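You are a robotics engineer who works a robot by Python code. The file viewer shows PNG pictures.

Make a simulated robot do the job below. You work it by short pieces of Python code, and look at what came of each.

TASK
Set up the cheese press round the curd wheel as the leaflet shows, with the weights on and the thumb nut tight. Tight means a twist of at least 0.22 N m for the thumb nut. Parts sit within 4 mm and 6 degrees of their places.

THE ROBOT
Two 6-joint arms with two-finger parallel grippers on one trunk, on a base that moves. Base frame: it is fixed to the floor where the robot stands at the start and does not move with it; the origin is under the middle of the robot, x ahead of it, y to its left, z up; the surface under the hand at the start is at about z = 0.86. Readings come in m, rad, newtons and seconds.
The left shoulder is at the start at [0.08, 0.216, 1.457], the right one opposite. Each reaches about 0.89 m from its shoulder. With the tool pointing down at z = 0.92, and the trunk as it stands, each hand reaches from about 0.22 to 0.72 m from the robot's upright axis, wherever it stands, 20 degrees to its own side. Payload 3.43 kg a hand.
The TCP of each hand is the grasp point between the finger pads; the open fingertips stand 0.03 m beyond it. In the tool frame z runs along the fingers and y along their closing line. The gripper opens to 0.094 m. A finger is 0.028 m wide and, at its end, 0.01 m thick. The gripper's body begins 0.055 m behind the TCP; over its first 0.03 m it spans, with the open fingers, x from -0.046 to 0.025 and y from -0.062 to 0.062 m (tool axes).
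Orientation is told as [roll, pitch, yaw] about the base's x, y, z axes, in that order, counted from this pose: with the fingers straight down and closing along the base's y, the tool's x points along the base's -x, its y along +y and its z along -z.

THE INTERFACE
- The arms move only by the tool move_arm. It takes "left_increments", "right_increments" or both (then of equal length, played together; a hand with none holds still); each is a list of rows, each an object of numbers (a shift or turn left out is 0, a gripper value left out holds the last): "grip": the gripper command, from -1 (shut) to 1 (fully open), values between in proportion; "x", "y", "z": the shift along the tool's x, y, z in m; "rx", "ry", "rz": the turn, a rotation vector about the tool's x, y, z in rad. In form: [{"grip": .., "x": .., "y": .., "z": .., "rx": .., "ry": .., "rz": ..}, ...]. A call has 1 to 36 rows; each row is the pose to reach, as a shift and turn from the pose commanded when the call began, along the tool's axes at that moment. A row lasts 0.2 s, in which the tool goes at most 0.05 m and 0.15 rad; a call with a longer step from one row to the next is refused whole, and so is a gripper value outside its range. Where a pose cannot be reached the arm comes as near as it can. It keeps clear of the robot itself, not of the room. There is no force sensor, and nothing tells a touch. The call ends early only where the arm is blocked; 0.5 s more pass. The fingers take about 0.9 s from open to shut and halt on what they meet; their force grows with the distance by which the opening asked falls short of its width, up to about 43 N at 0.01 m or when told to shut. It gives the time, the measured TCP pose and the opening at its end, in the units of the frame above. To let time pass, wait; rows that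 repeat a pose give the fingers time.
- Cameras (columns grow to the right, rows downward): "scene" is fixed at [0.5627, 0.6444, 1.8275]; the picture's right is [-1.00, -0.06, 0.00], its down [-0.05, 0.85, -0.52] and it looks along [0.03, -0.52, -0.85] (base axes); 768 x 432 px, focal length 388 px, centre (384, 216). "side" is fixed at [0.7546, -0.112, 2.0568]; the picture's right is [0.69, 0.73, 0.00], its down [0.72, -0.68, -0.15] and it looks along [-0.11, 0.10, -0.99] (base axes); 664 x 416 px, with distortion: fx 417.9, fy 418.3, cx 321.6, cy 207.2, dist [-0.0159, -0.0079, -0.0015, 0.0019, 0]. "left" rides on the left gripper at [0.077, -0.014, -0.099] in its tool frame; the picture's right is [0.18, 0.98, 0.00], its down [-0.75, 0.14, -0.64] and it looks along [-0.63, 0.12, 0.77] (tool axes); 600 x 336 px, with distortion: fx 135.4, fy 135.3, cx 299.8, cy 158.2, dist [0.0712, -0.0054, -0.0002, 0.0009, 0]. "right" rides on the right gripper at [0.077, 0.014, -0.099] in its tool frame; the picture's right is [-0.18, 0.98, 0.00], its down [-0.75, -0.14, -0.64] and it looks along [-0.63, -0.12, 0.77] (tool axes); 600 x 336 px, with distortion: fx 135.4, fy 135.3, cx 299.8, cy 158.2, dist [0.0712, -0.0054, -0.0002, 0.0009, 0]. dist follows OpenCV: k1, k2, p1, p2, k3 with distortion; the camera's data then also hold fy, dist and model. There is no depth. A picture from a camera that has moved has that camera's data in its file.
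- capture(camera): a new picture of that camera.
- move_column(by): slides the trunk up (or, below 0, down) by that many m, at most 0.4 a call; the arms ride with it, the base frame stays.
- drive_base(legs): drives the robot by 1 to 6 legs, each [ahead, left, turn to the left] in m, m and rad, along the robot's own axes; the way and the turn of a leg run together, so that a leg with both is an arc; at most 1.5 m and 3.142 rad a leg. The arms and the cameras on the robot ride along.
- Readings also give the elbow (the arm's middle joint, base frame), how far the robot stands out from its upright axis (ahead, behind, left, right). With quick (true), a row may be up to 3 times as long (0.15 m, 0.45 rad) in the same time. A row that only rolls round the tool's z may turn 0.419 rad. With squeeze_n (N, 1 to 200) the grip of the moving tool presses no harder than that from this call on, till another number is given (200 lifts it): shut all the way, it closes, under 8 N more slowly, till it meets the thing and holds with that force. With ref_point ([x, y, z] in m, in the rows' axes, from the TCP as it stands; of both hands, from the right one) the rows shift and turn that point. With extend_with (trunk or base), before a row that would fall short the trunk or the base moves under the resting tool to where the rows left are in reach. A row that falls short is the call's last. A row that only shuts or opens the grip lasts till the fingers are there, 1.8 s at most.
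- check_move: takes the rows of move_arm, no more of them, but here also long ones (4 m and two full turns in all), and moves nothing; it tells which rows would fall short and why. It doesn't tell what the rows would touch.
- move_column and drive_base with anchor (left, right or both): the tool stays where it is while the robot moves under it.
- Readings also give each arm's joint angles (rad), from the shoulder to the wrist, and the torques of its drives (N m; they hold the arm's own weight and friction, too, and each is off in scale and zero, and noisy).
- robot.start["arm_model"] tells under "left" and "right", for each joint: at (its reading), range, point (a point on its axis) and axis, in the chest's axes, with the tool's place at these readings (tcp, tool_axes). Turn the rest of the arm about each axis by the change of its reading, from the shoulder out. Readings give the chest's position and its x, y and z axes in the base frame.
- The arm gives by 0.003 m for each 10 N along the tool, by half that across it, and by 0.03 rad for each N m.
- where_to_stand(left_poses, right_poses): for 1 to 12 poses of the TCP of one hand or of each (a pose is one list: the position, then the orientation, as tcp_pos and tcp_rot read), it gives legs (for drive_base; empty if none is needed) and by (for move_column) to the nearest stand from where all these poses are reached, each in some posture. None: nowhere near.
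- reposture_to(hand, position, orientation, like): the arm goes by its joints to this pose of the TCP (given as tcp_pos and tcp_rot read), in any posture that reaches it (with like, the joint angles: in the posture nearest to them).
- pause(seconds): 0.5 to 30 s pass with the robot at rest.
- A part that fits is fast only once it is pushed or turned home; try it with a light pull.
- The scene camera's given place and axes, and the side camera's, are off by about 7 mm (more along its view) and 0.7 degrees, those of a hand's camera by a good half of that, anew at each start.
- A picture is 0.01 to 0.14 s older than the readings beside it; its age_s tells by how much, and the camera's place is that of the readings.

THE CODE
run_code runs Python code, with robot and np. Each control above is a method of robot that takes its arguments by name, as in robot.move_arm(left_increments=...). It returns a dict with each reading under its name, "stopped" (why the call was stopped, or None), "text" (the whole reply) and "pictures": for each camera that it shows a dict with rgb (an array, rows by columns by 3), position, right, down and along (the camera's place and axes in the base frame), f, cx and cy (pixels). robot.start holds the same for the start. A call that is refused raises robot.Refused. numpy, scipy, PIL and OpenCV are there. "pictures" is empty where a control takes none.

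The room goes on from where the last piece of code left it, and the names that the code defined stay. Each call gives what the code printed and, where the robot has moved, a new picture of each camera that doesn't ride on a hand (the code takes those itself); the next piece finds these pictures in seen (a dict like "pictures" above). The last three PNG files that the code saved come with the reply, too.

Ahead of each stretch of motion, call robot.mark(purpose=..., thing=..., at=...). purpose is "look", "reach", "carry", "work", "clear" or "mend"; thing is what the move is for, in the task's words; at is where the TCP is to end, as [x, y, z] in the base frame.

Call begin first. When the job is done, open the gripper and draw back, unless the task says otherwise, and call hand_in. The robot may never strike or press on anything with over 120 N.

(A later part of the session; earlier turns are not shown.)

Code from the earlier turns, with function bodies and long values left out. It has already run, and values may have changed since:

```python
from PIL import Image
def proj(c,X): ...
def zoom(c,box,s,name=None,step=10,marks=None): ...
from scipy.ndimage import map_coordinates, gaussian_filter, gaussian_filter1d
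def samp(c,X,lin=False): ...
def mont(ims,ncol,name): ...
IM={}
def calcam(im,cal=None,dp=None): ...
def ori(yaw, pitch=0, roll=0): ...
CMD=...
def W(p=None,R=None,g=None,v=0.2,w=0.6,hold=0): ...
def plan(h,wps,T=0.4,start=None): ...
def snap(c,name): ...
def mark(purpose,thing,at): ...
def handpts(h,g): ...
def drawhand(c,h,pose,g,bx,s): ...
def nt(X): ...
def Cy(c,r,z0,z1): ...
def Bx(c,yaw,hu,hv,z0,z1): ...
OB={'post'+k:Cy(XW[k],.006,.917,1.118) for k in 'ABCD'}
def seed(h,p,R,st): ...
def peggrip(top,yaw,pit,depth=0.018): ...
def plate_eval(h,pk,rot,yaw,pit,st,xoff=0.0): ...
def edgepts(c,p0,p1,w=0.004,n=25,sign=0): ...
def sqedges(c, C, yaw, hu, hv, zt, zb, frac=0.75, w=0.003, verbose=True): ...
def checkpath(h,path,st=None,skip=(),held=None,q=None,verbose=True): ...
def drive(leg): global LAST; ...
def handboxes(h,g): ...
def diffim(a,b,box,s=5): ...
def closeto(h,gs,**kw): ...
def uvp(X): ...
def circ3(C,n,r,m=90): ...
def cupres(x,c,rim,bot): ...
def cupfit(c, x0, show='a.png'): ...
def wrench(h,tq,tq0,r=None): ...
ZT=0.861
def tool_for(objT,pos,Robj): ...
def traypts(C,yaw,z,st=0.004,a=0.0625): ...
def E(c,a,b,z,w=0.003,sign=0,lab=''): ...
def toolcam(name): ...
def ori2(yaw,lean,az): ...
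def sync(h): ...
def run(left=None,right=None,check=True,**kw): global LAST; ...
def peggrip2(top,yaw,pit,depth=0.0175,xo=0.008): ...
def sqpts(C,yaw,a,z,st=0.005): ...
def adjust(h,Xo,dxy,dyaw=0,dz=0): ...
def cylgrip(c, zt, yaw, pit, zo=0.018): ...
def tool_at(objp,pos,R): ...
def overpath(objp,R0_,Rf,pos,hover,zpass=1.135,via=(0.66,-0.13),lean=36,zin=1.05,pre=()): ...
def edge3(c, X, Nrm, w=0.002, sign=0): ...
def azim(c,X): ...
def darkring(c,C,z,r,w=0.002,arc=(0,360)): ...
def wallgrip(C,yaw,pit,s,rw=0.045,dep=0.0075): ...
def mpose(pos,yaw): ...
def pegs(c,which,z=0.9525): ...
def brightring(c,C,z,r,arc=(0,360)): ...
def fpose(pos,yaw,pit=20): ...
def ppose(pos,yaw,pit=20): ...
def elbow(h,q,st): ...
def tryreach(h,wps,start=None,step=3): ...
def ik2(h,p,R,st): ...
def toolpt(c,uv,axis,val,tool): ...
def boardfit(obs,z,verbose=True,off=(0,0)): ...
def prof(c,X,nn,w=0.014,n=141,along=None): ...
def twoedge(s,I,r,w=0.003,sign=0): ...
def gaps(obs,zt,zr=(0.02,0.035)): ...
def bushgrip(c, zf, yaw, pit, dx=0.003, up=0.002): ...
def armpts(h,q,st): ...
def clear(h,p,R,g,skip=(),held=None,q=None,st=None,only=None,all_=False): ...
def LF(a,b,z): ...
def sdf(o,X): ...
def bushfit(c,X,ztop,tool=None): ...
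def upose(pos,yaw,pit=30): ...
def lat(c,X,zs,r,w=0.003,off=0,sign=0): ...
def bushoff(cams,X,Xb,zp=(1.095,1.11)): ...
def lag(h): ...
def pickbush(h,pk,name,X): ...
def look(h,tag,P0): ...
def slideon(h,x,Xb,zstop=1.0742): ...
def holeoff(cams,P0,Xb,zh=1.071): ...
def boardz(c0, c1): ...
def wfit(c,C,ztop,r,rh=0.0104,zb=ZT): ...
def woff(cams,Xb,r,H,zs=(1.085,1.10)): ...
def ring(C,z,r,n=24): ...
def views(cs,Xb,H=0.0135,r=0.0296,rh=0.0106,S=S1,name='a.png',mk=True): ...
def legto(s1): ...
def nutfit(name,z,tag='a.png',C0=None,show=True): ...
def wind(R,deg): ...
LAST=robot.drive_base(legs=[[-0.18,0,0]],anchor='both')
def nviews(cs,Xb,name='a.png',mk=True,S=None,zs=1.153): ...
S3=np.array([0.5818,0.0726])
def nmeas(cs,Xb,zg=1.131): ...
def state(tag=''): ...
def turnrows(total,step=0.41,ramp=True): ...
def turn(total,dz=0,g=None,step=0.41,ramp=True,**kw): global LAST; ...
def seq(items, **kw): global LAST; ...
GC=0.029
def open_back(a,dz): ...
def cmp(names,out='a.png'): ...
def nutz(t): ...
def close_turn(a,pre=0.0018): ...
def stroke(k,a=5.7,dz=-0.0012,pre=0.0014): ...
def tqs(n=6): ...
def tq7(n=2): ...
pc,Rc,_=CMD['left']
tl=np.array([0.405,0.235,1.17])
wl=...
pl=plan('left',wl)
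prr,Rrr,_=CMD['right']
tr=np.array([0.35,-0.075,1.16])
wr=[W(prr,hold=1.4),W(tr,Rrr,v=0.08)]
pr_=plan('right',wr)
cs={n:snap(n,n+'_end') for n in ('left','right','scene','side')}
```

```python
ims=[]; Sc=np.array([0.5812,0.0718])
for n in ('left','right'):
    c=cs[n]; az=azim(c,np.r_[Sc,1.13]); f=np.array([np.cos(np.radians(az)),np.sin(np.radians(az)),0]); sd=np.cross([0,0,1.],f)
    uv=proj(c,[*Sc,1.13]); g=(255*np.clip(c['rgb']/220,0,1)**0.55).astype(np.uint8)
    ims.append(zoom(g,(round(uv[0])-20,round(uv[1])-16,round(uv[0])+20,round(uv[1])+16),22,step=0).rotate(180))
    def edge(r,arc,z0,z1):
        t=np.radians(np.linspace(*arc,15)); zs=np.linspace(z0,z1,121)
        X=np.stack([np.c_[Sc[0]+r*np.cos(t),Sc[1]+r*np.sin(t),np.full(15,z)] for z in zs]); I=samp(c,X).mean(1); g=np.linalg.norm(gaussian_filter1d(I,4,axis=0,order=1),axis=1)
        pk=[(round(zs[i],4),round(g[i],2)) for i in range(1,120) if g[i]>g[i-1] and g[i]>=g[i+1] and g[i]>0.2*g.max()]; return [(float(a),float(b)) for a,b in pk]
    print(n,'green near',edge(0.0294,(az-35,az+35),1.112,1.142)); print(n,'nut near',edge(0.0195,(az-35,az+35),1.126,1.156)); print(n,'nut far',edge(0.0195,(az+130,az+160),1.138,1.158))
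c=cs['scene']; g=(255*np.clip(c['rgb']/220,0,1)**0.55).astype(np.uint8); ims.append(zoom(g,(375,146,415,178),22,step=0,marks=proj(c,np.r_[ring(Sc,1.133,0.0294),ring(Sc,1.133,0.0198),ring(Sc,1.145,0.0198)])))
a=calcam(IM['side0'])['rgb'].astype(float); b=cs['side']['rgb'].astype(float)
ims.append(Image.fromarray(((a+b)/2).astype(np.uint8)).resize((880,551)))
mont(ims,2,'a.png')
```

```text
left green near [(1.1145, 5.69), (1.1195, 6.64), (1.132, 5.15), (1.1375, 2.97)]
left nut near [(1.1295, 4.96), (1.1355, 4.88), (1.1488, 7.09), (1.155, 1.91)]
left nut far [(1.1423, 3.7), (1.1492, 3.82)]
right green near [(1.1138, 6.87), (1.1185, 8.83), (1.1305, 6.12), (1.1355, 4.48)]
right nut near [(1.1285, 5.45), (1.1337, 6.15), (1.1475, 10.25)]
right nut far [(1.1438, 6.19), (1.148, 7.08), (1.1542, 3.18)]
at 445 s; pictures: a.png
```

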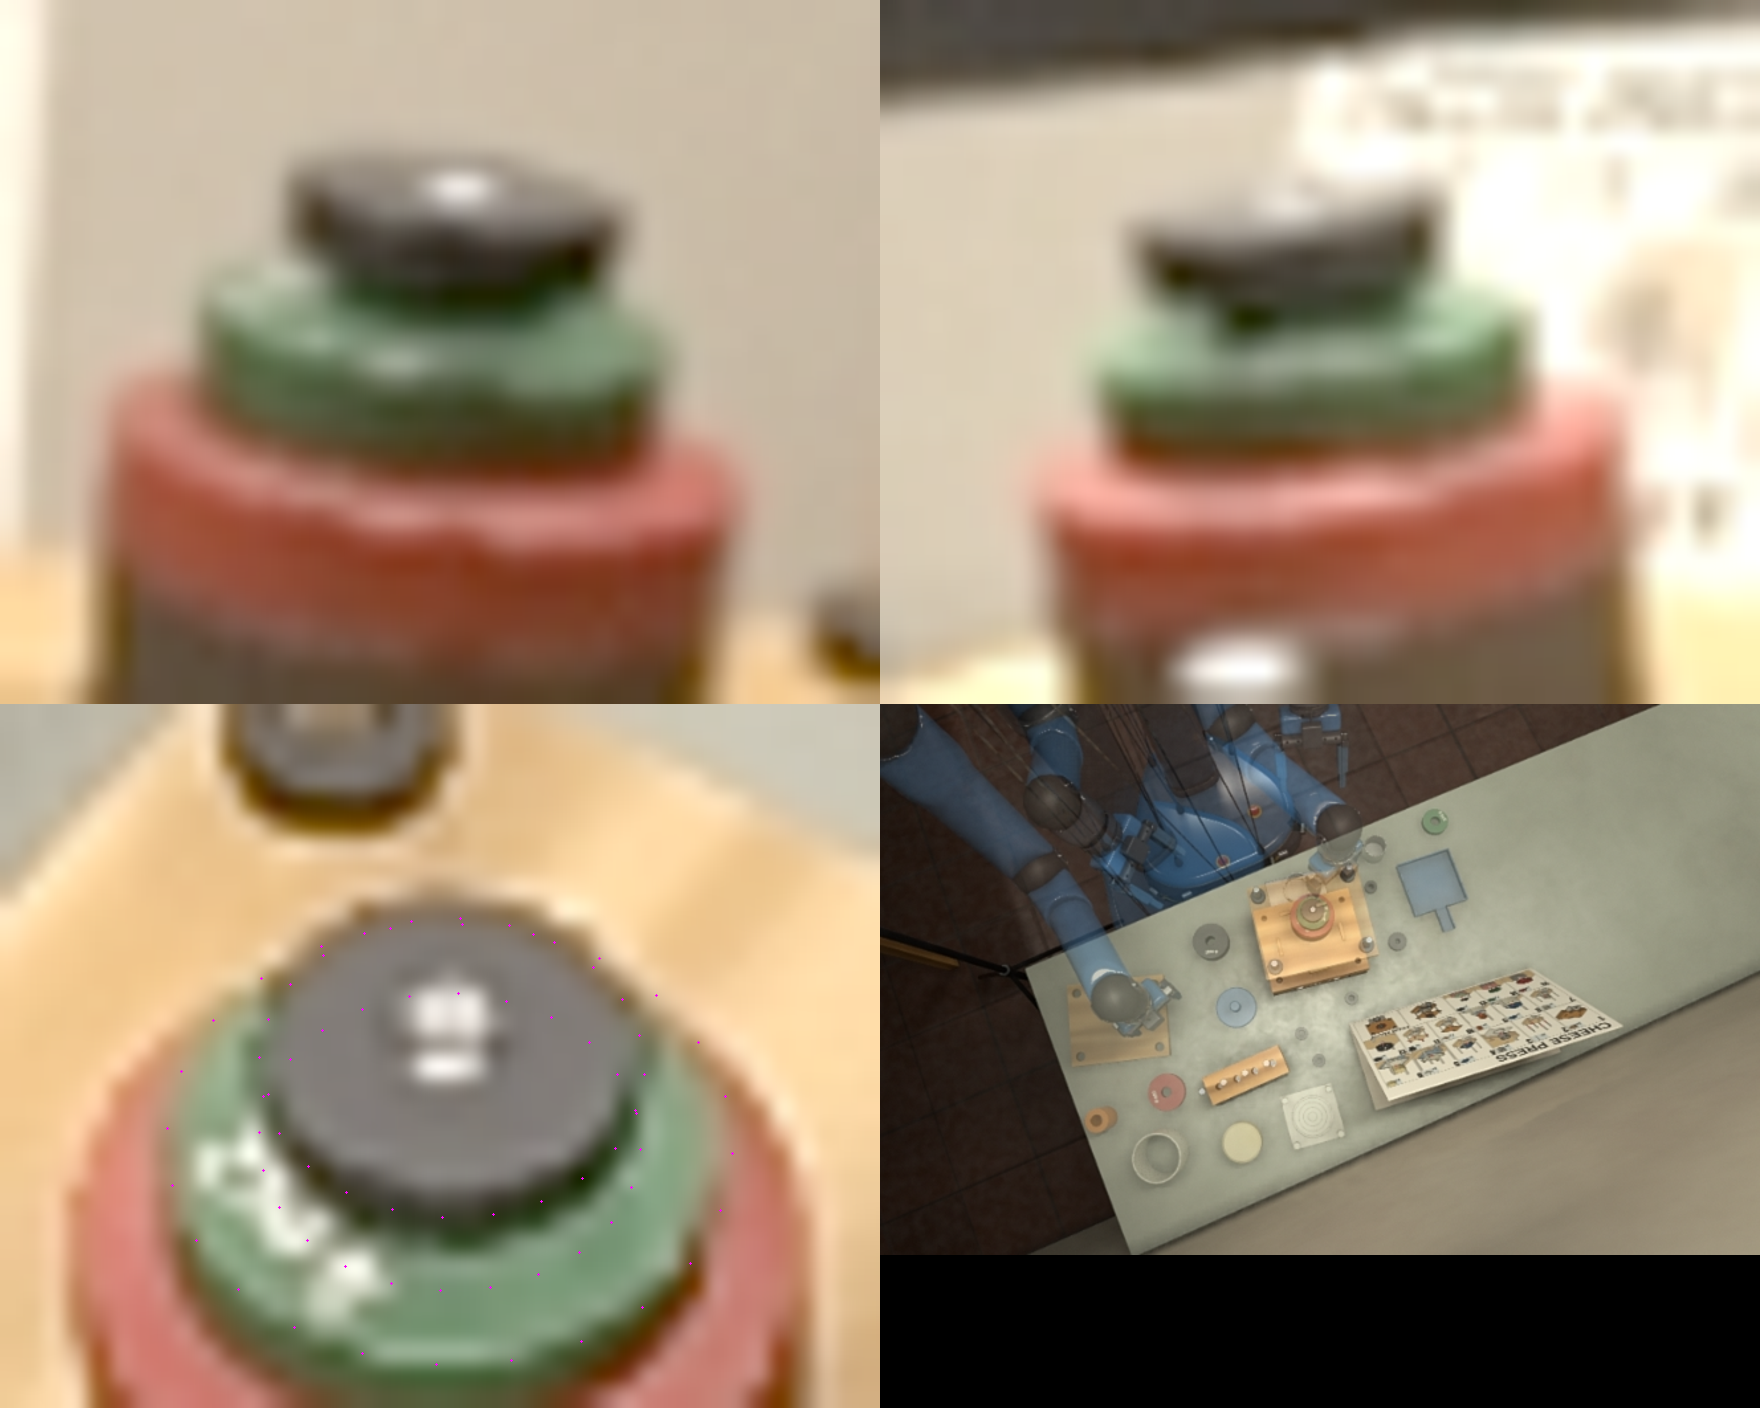

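```python
Xn0=np.array([0.7087,0.2133,ZT+0.007]); cand=[]
for k,im in IM.items():
    if im['cam'] in ('left','right') and not any(s in k for s in ('_n3','_n4','_n5','_n6','_n7','_n8','_n9','_t','_s','_f','_e')):
        cc=calcam(im); uv=proj(cc,Xn0); D=np.array(cc['position'])-Xn0; d=np.linalg.norm(D); el=np.degrees(np.arcsin(D[2]/d))
        if np.all(np.isfinite(uv)) and 20<uv[0]<580 and 15<uv[1]<178:
            px=np.linalg.norm(proj(cc,Xn0+[0,0,0.005])-proj(cc,Xn0-[0,0,0.005])); col=cc['rgb'][int(uv[1]),int(uv[0])]
            cand.append((round(px,1),k,round(d,3),round(el),np.round(uv),col))
cand.sort(key=lambda x:-x[0])
for x in cand[:16]: print(x)
ims=[]
for px,k,d,el,uv,col in cand[:12]:
    cc=calcam(IM[k]); w=int(max(14,np.linalg.norm(proj(cc,Xn0+[0.02,0,0])-uv)*1.6,np.linalg.norm(proj(cc,Xn0+[0,0.02,0])-uv)*1.6)); s=max(1,220//w); g=(255*np.clip(cc['rgb']/220,0,1)**0.55).astype(np.uint8)
    ims.append(zoom(g,(uv[0]-w,uv[1]-w,uv[0]+w,uv[1]+w),s,step=0,marks=proj(cc,np.r_[ring(Xn0,ZT,0.02),ring(Xn0,ZT+0.015,0.02)])).rotate(180))
mont(ims,4,'a.png')
```

```text
(np.float64(9.6), 'right103a', np.float64(0.36), 15, array([551., 122.]), array([140, 102,  62], dtype=uint8))
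(np.float64(9.6), 'right103', np.float64(0.36), 15, array([550., 122.]), array([147, 107,  64], dtype=uint8))
(np.float64(9.3), 'left35', np.float64(0.181), 41, array([175., 135.]), array([62, 57, 51], dtype=uint8))
(np.float64(9.2), 'left34', np.float64(0.181), 41, array([176., 135.]), array([59, 53, 49], dtype=uint8))
(np.float64(8.3), 'right102', np.float64(0.368), 19, array([532., 106.]), array([137,  99,  60], dtype=uint8))
(np.float64(8.3), 'l_g3', np.float64(0.347), 10, array([ 75., 125.]), array([26, 24, 19], dtype=uint8))
(np.float64(8.1), 'right0', np.float64(0.594), 23, array([549., 167.]), array([254, 210, 120], dtype=uint8))
(np.float64(7.7), 'left_g2', np.float64(0.353), 14, array([ 85., 111.]), array([25, 21, 16], dtype=uint8))
(np.float64(6.7), 'left33', np.float64(0.199), 47, array([194., 120.]), array([54, 49, 46], dtype=uint8))
(np.float64(5.7), 'left38', np.float64(0.407), 32, array([151.,  94.]), array([61, 55, 50], dtype=uint8))
(np.float64(5.3), 'l_n2', np.float64(0.142), 57, array([300., 141.]), array([18, 16, 13], dtype=uint8))
(np.float64(4.8), 'left82', np.float64(0.268), 18, array([303., 163.]), array([29, 26, 21], dtype=uint8))
(np.float64(4.8), 'left83', np.float64(0.267), 18, array([303., 164.]), array([28, 25, 20], dtype=uint8))
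(np.float64(4.7), 'right108', np.float64(0.303), 11, array([333., 131.]), array([154, 115,  70], dtype=uint8))
(np.float64(4.7), 'right109a', np.float64(0.298), 8, array([333., 140.]), array([98, 80, 58], dtype=uint8))
(np.float64(4.7), 'right109', np.float64(0.298), 8, array([333., 139.]), array([118,  90,  57], dtype=uint8))
at 445 s; pictures: a.png
```

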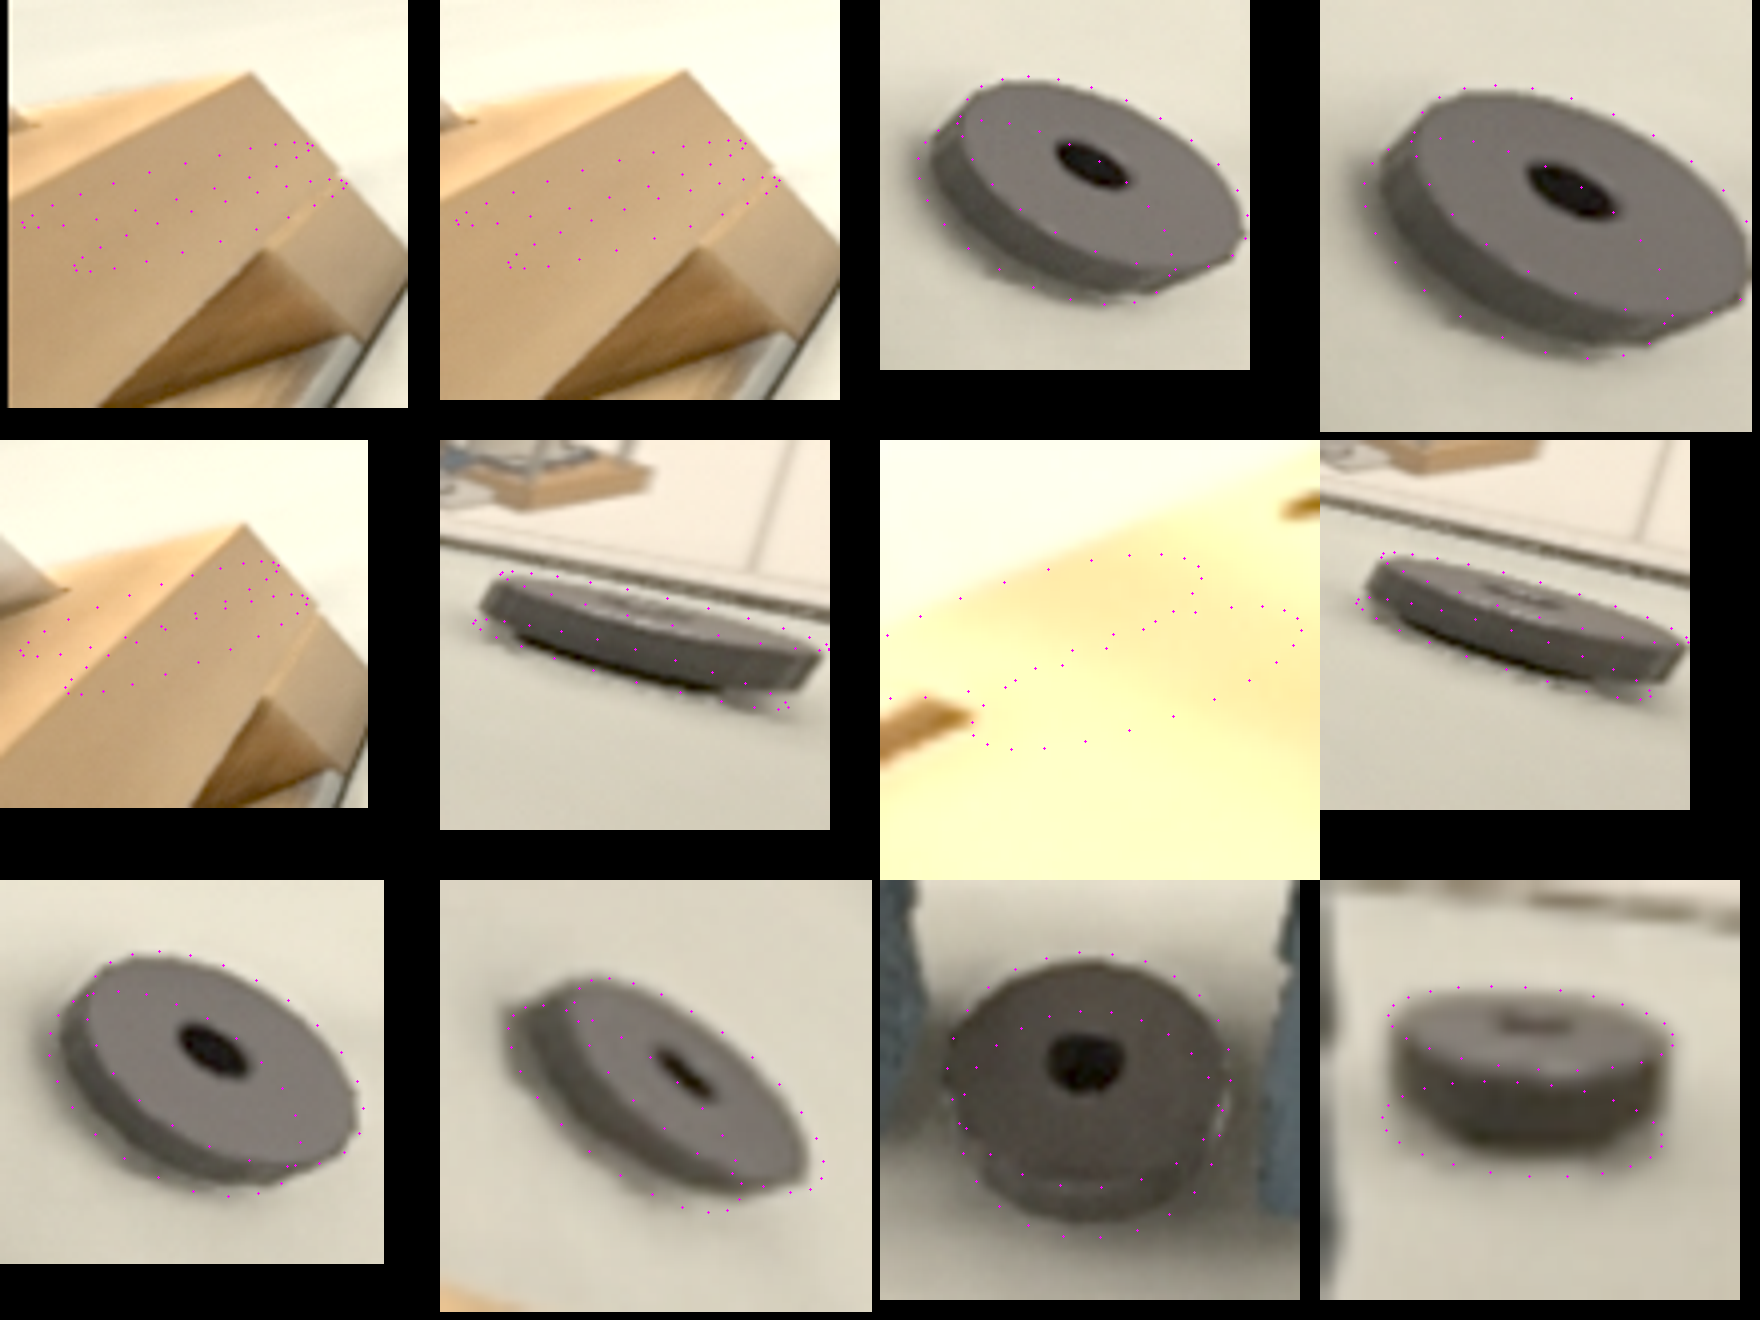

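Request:
hand_in()

```text
Handed in.
```

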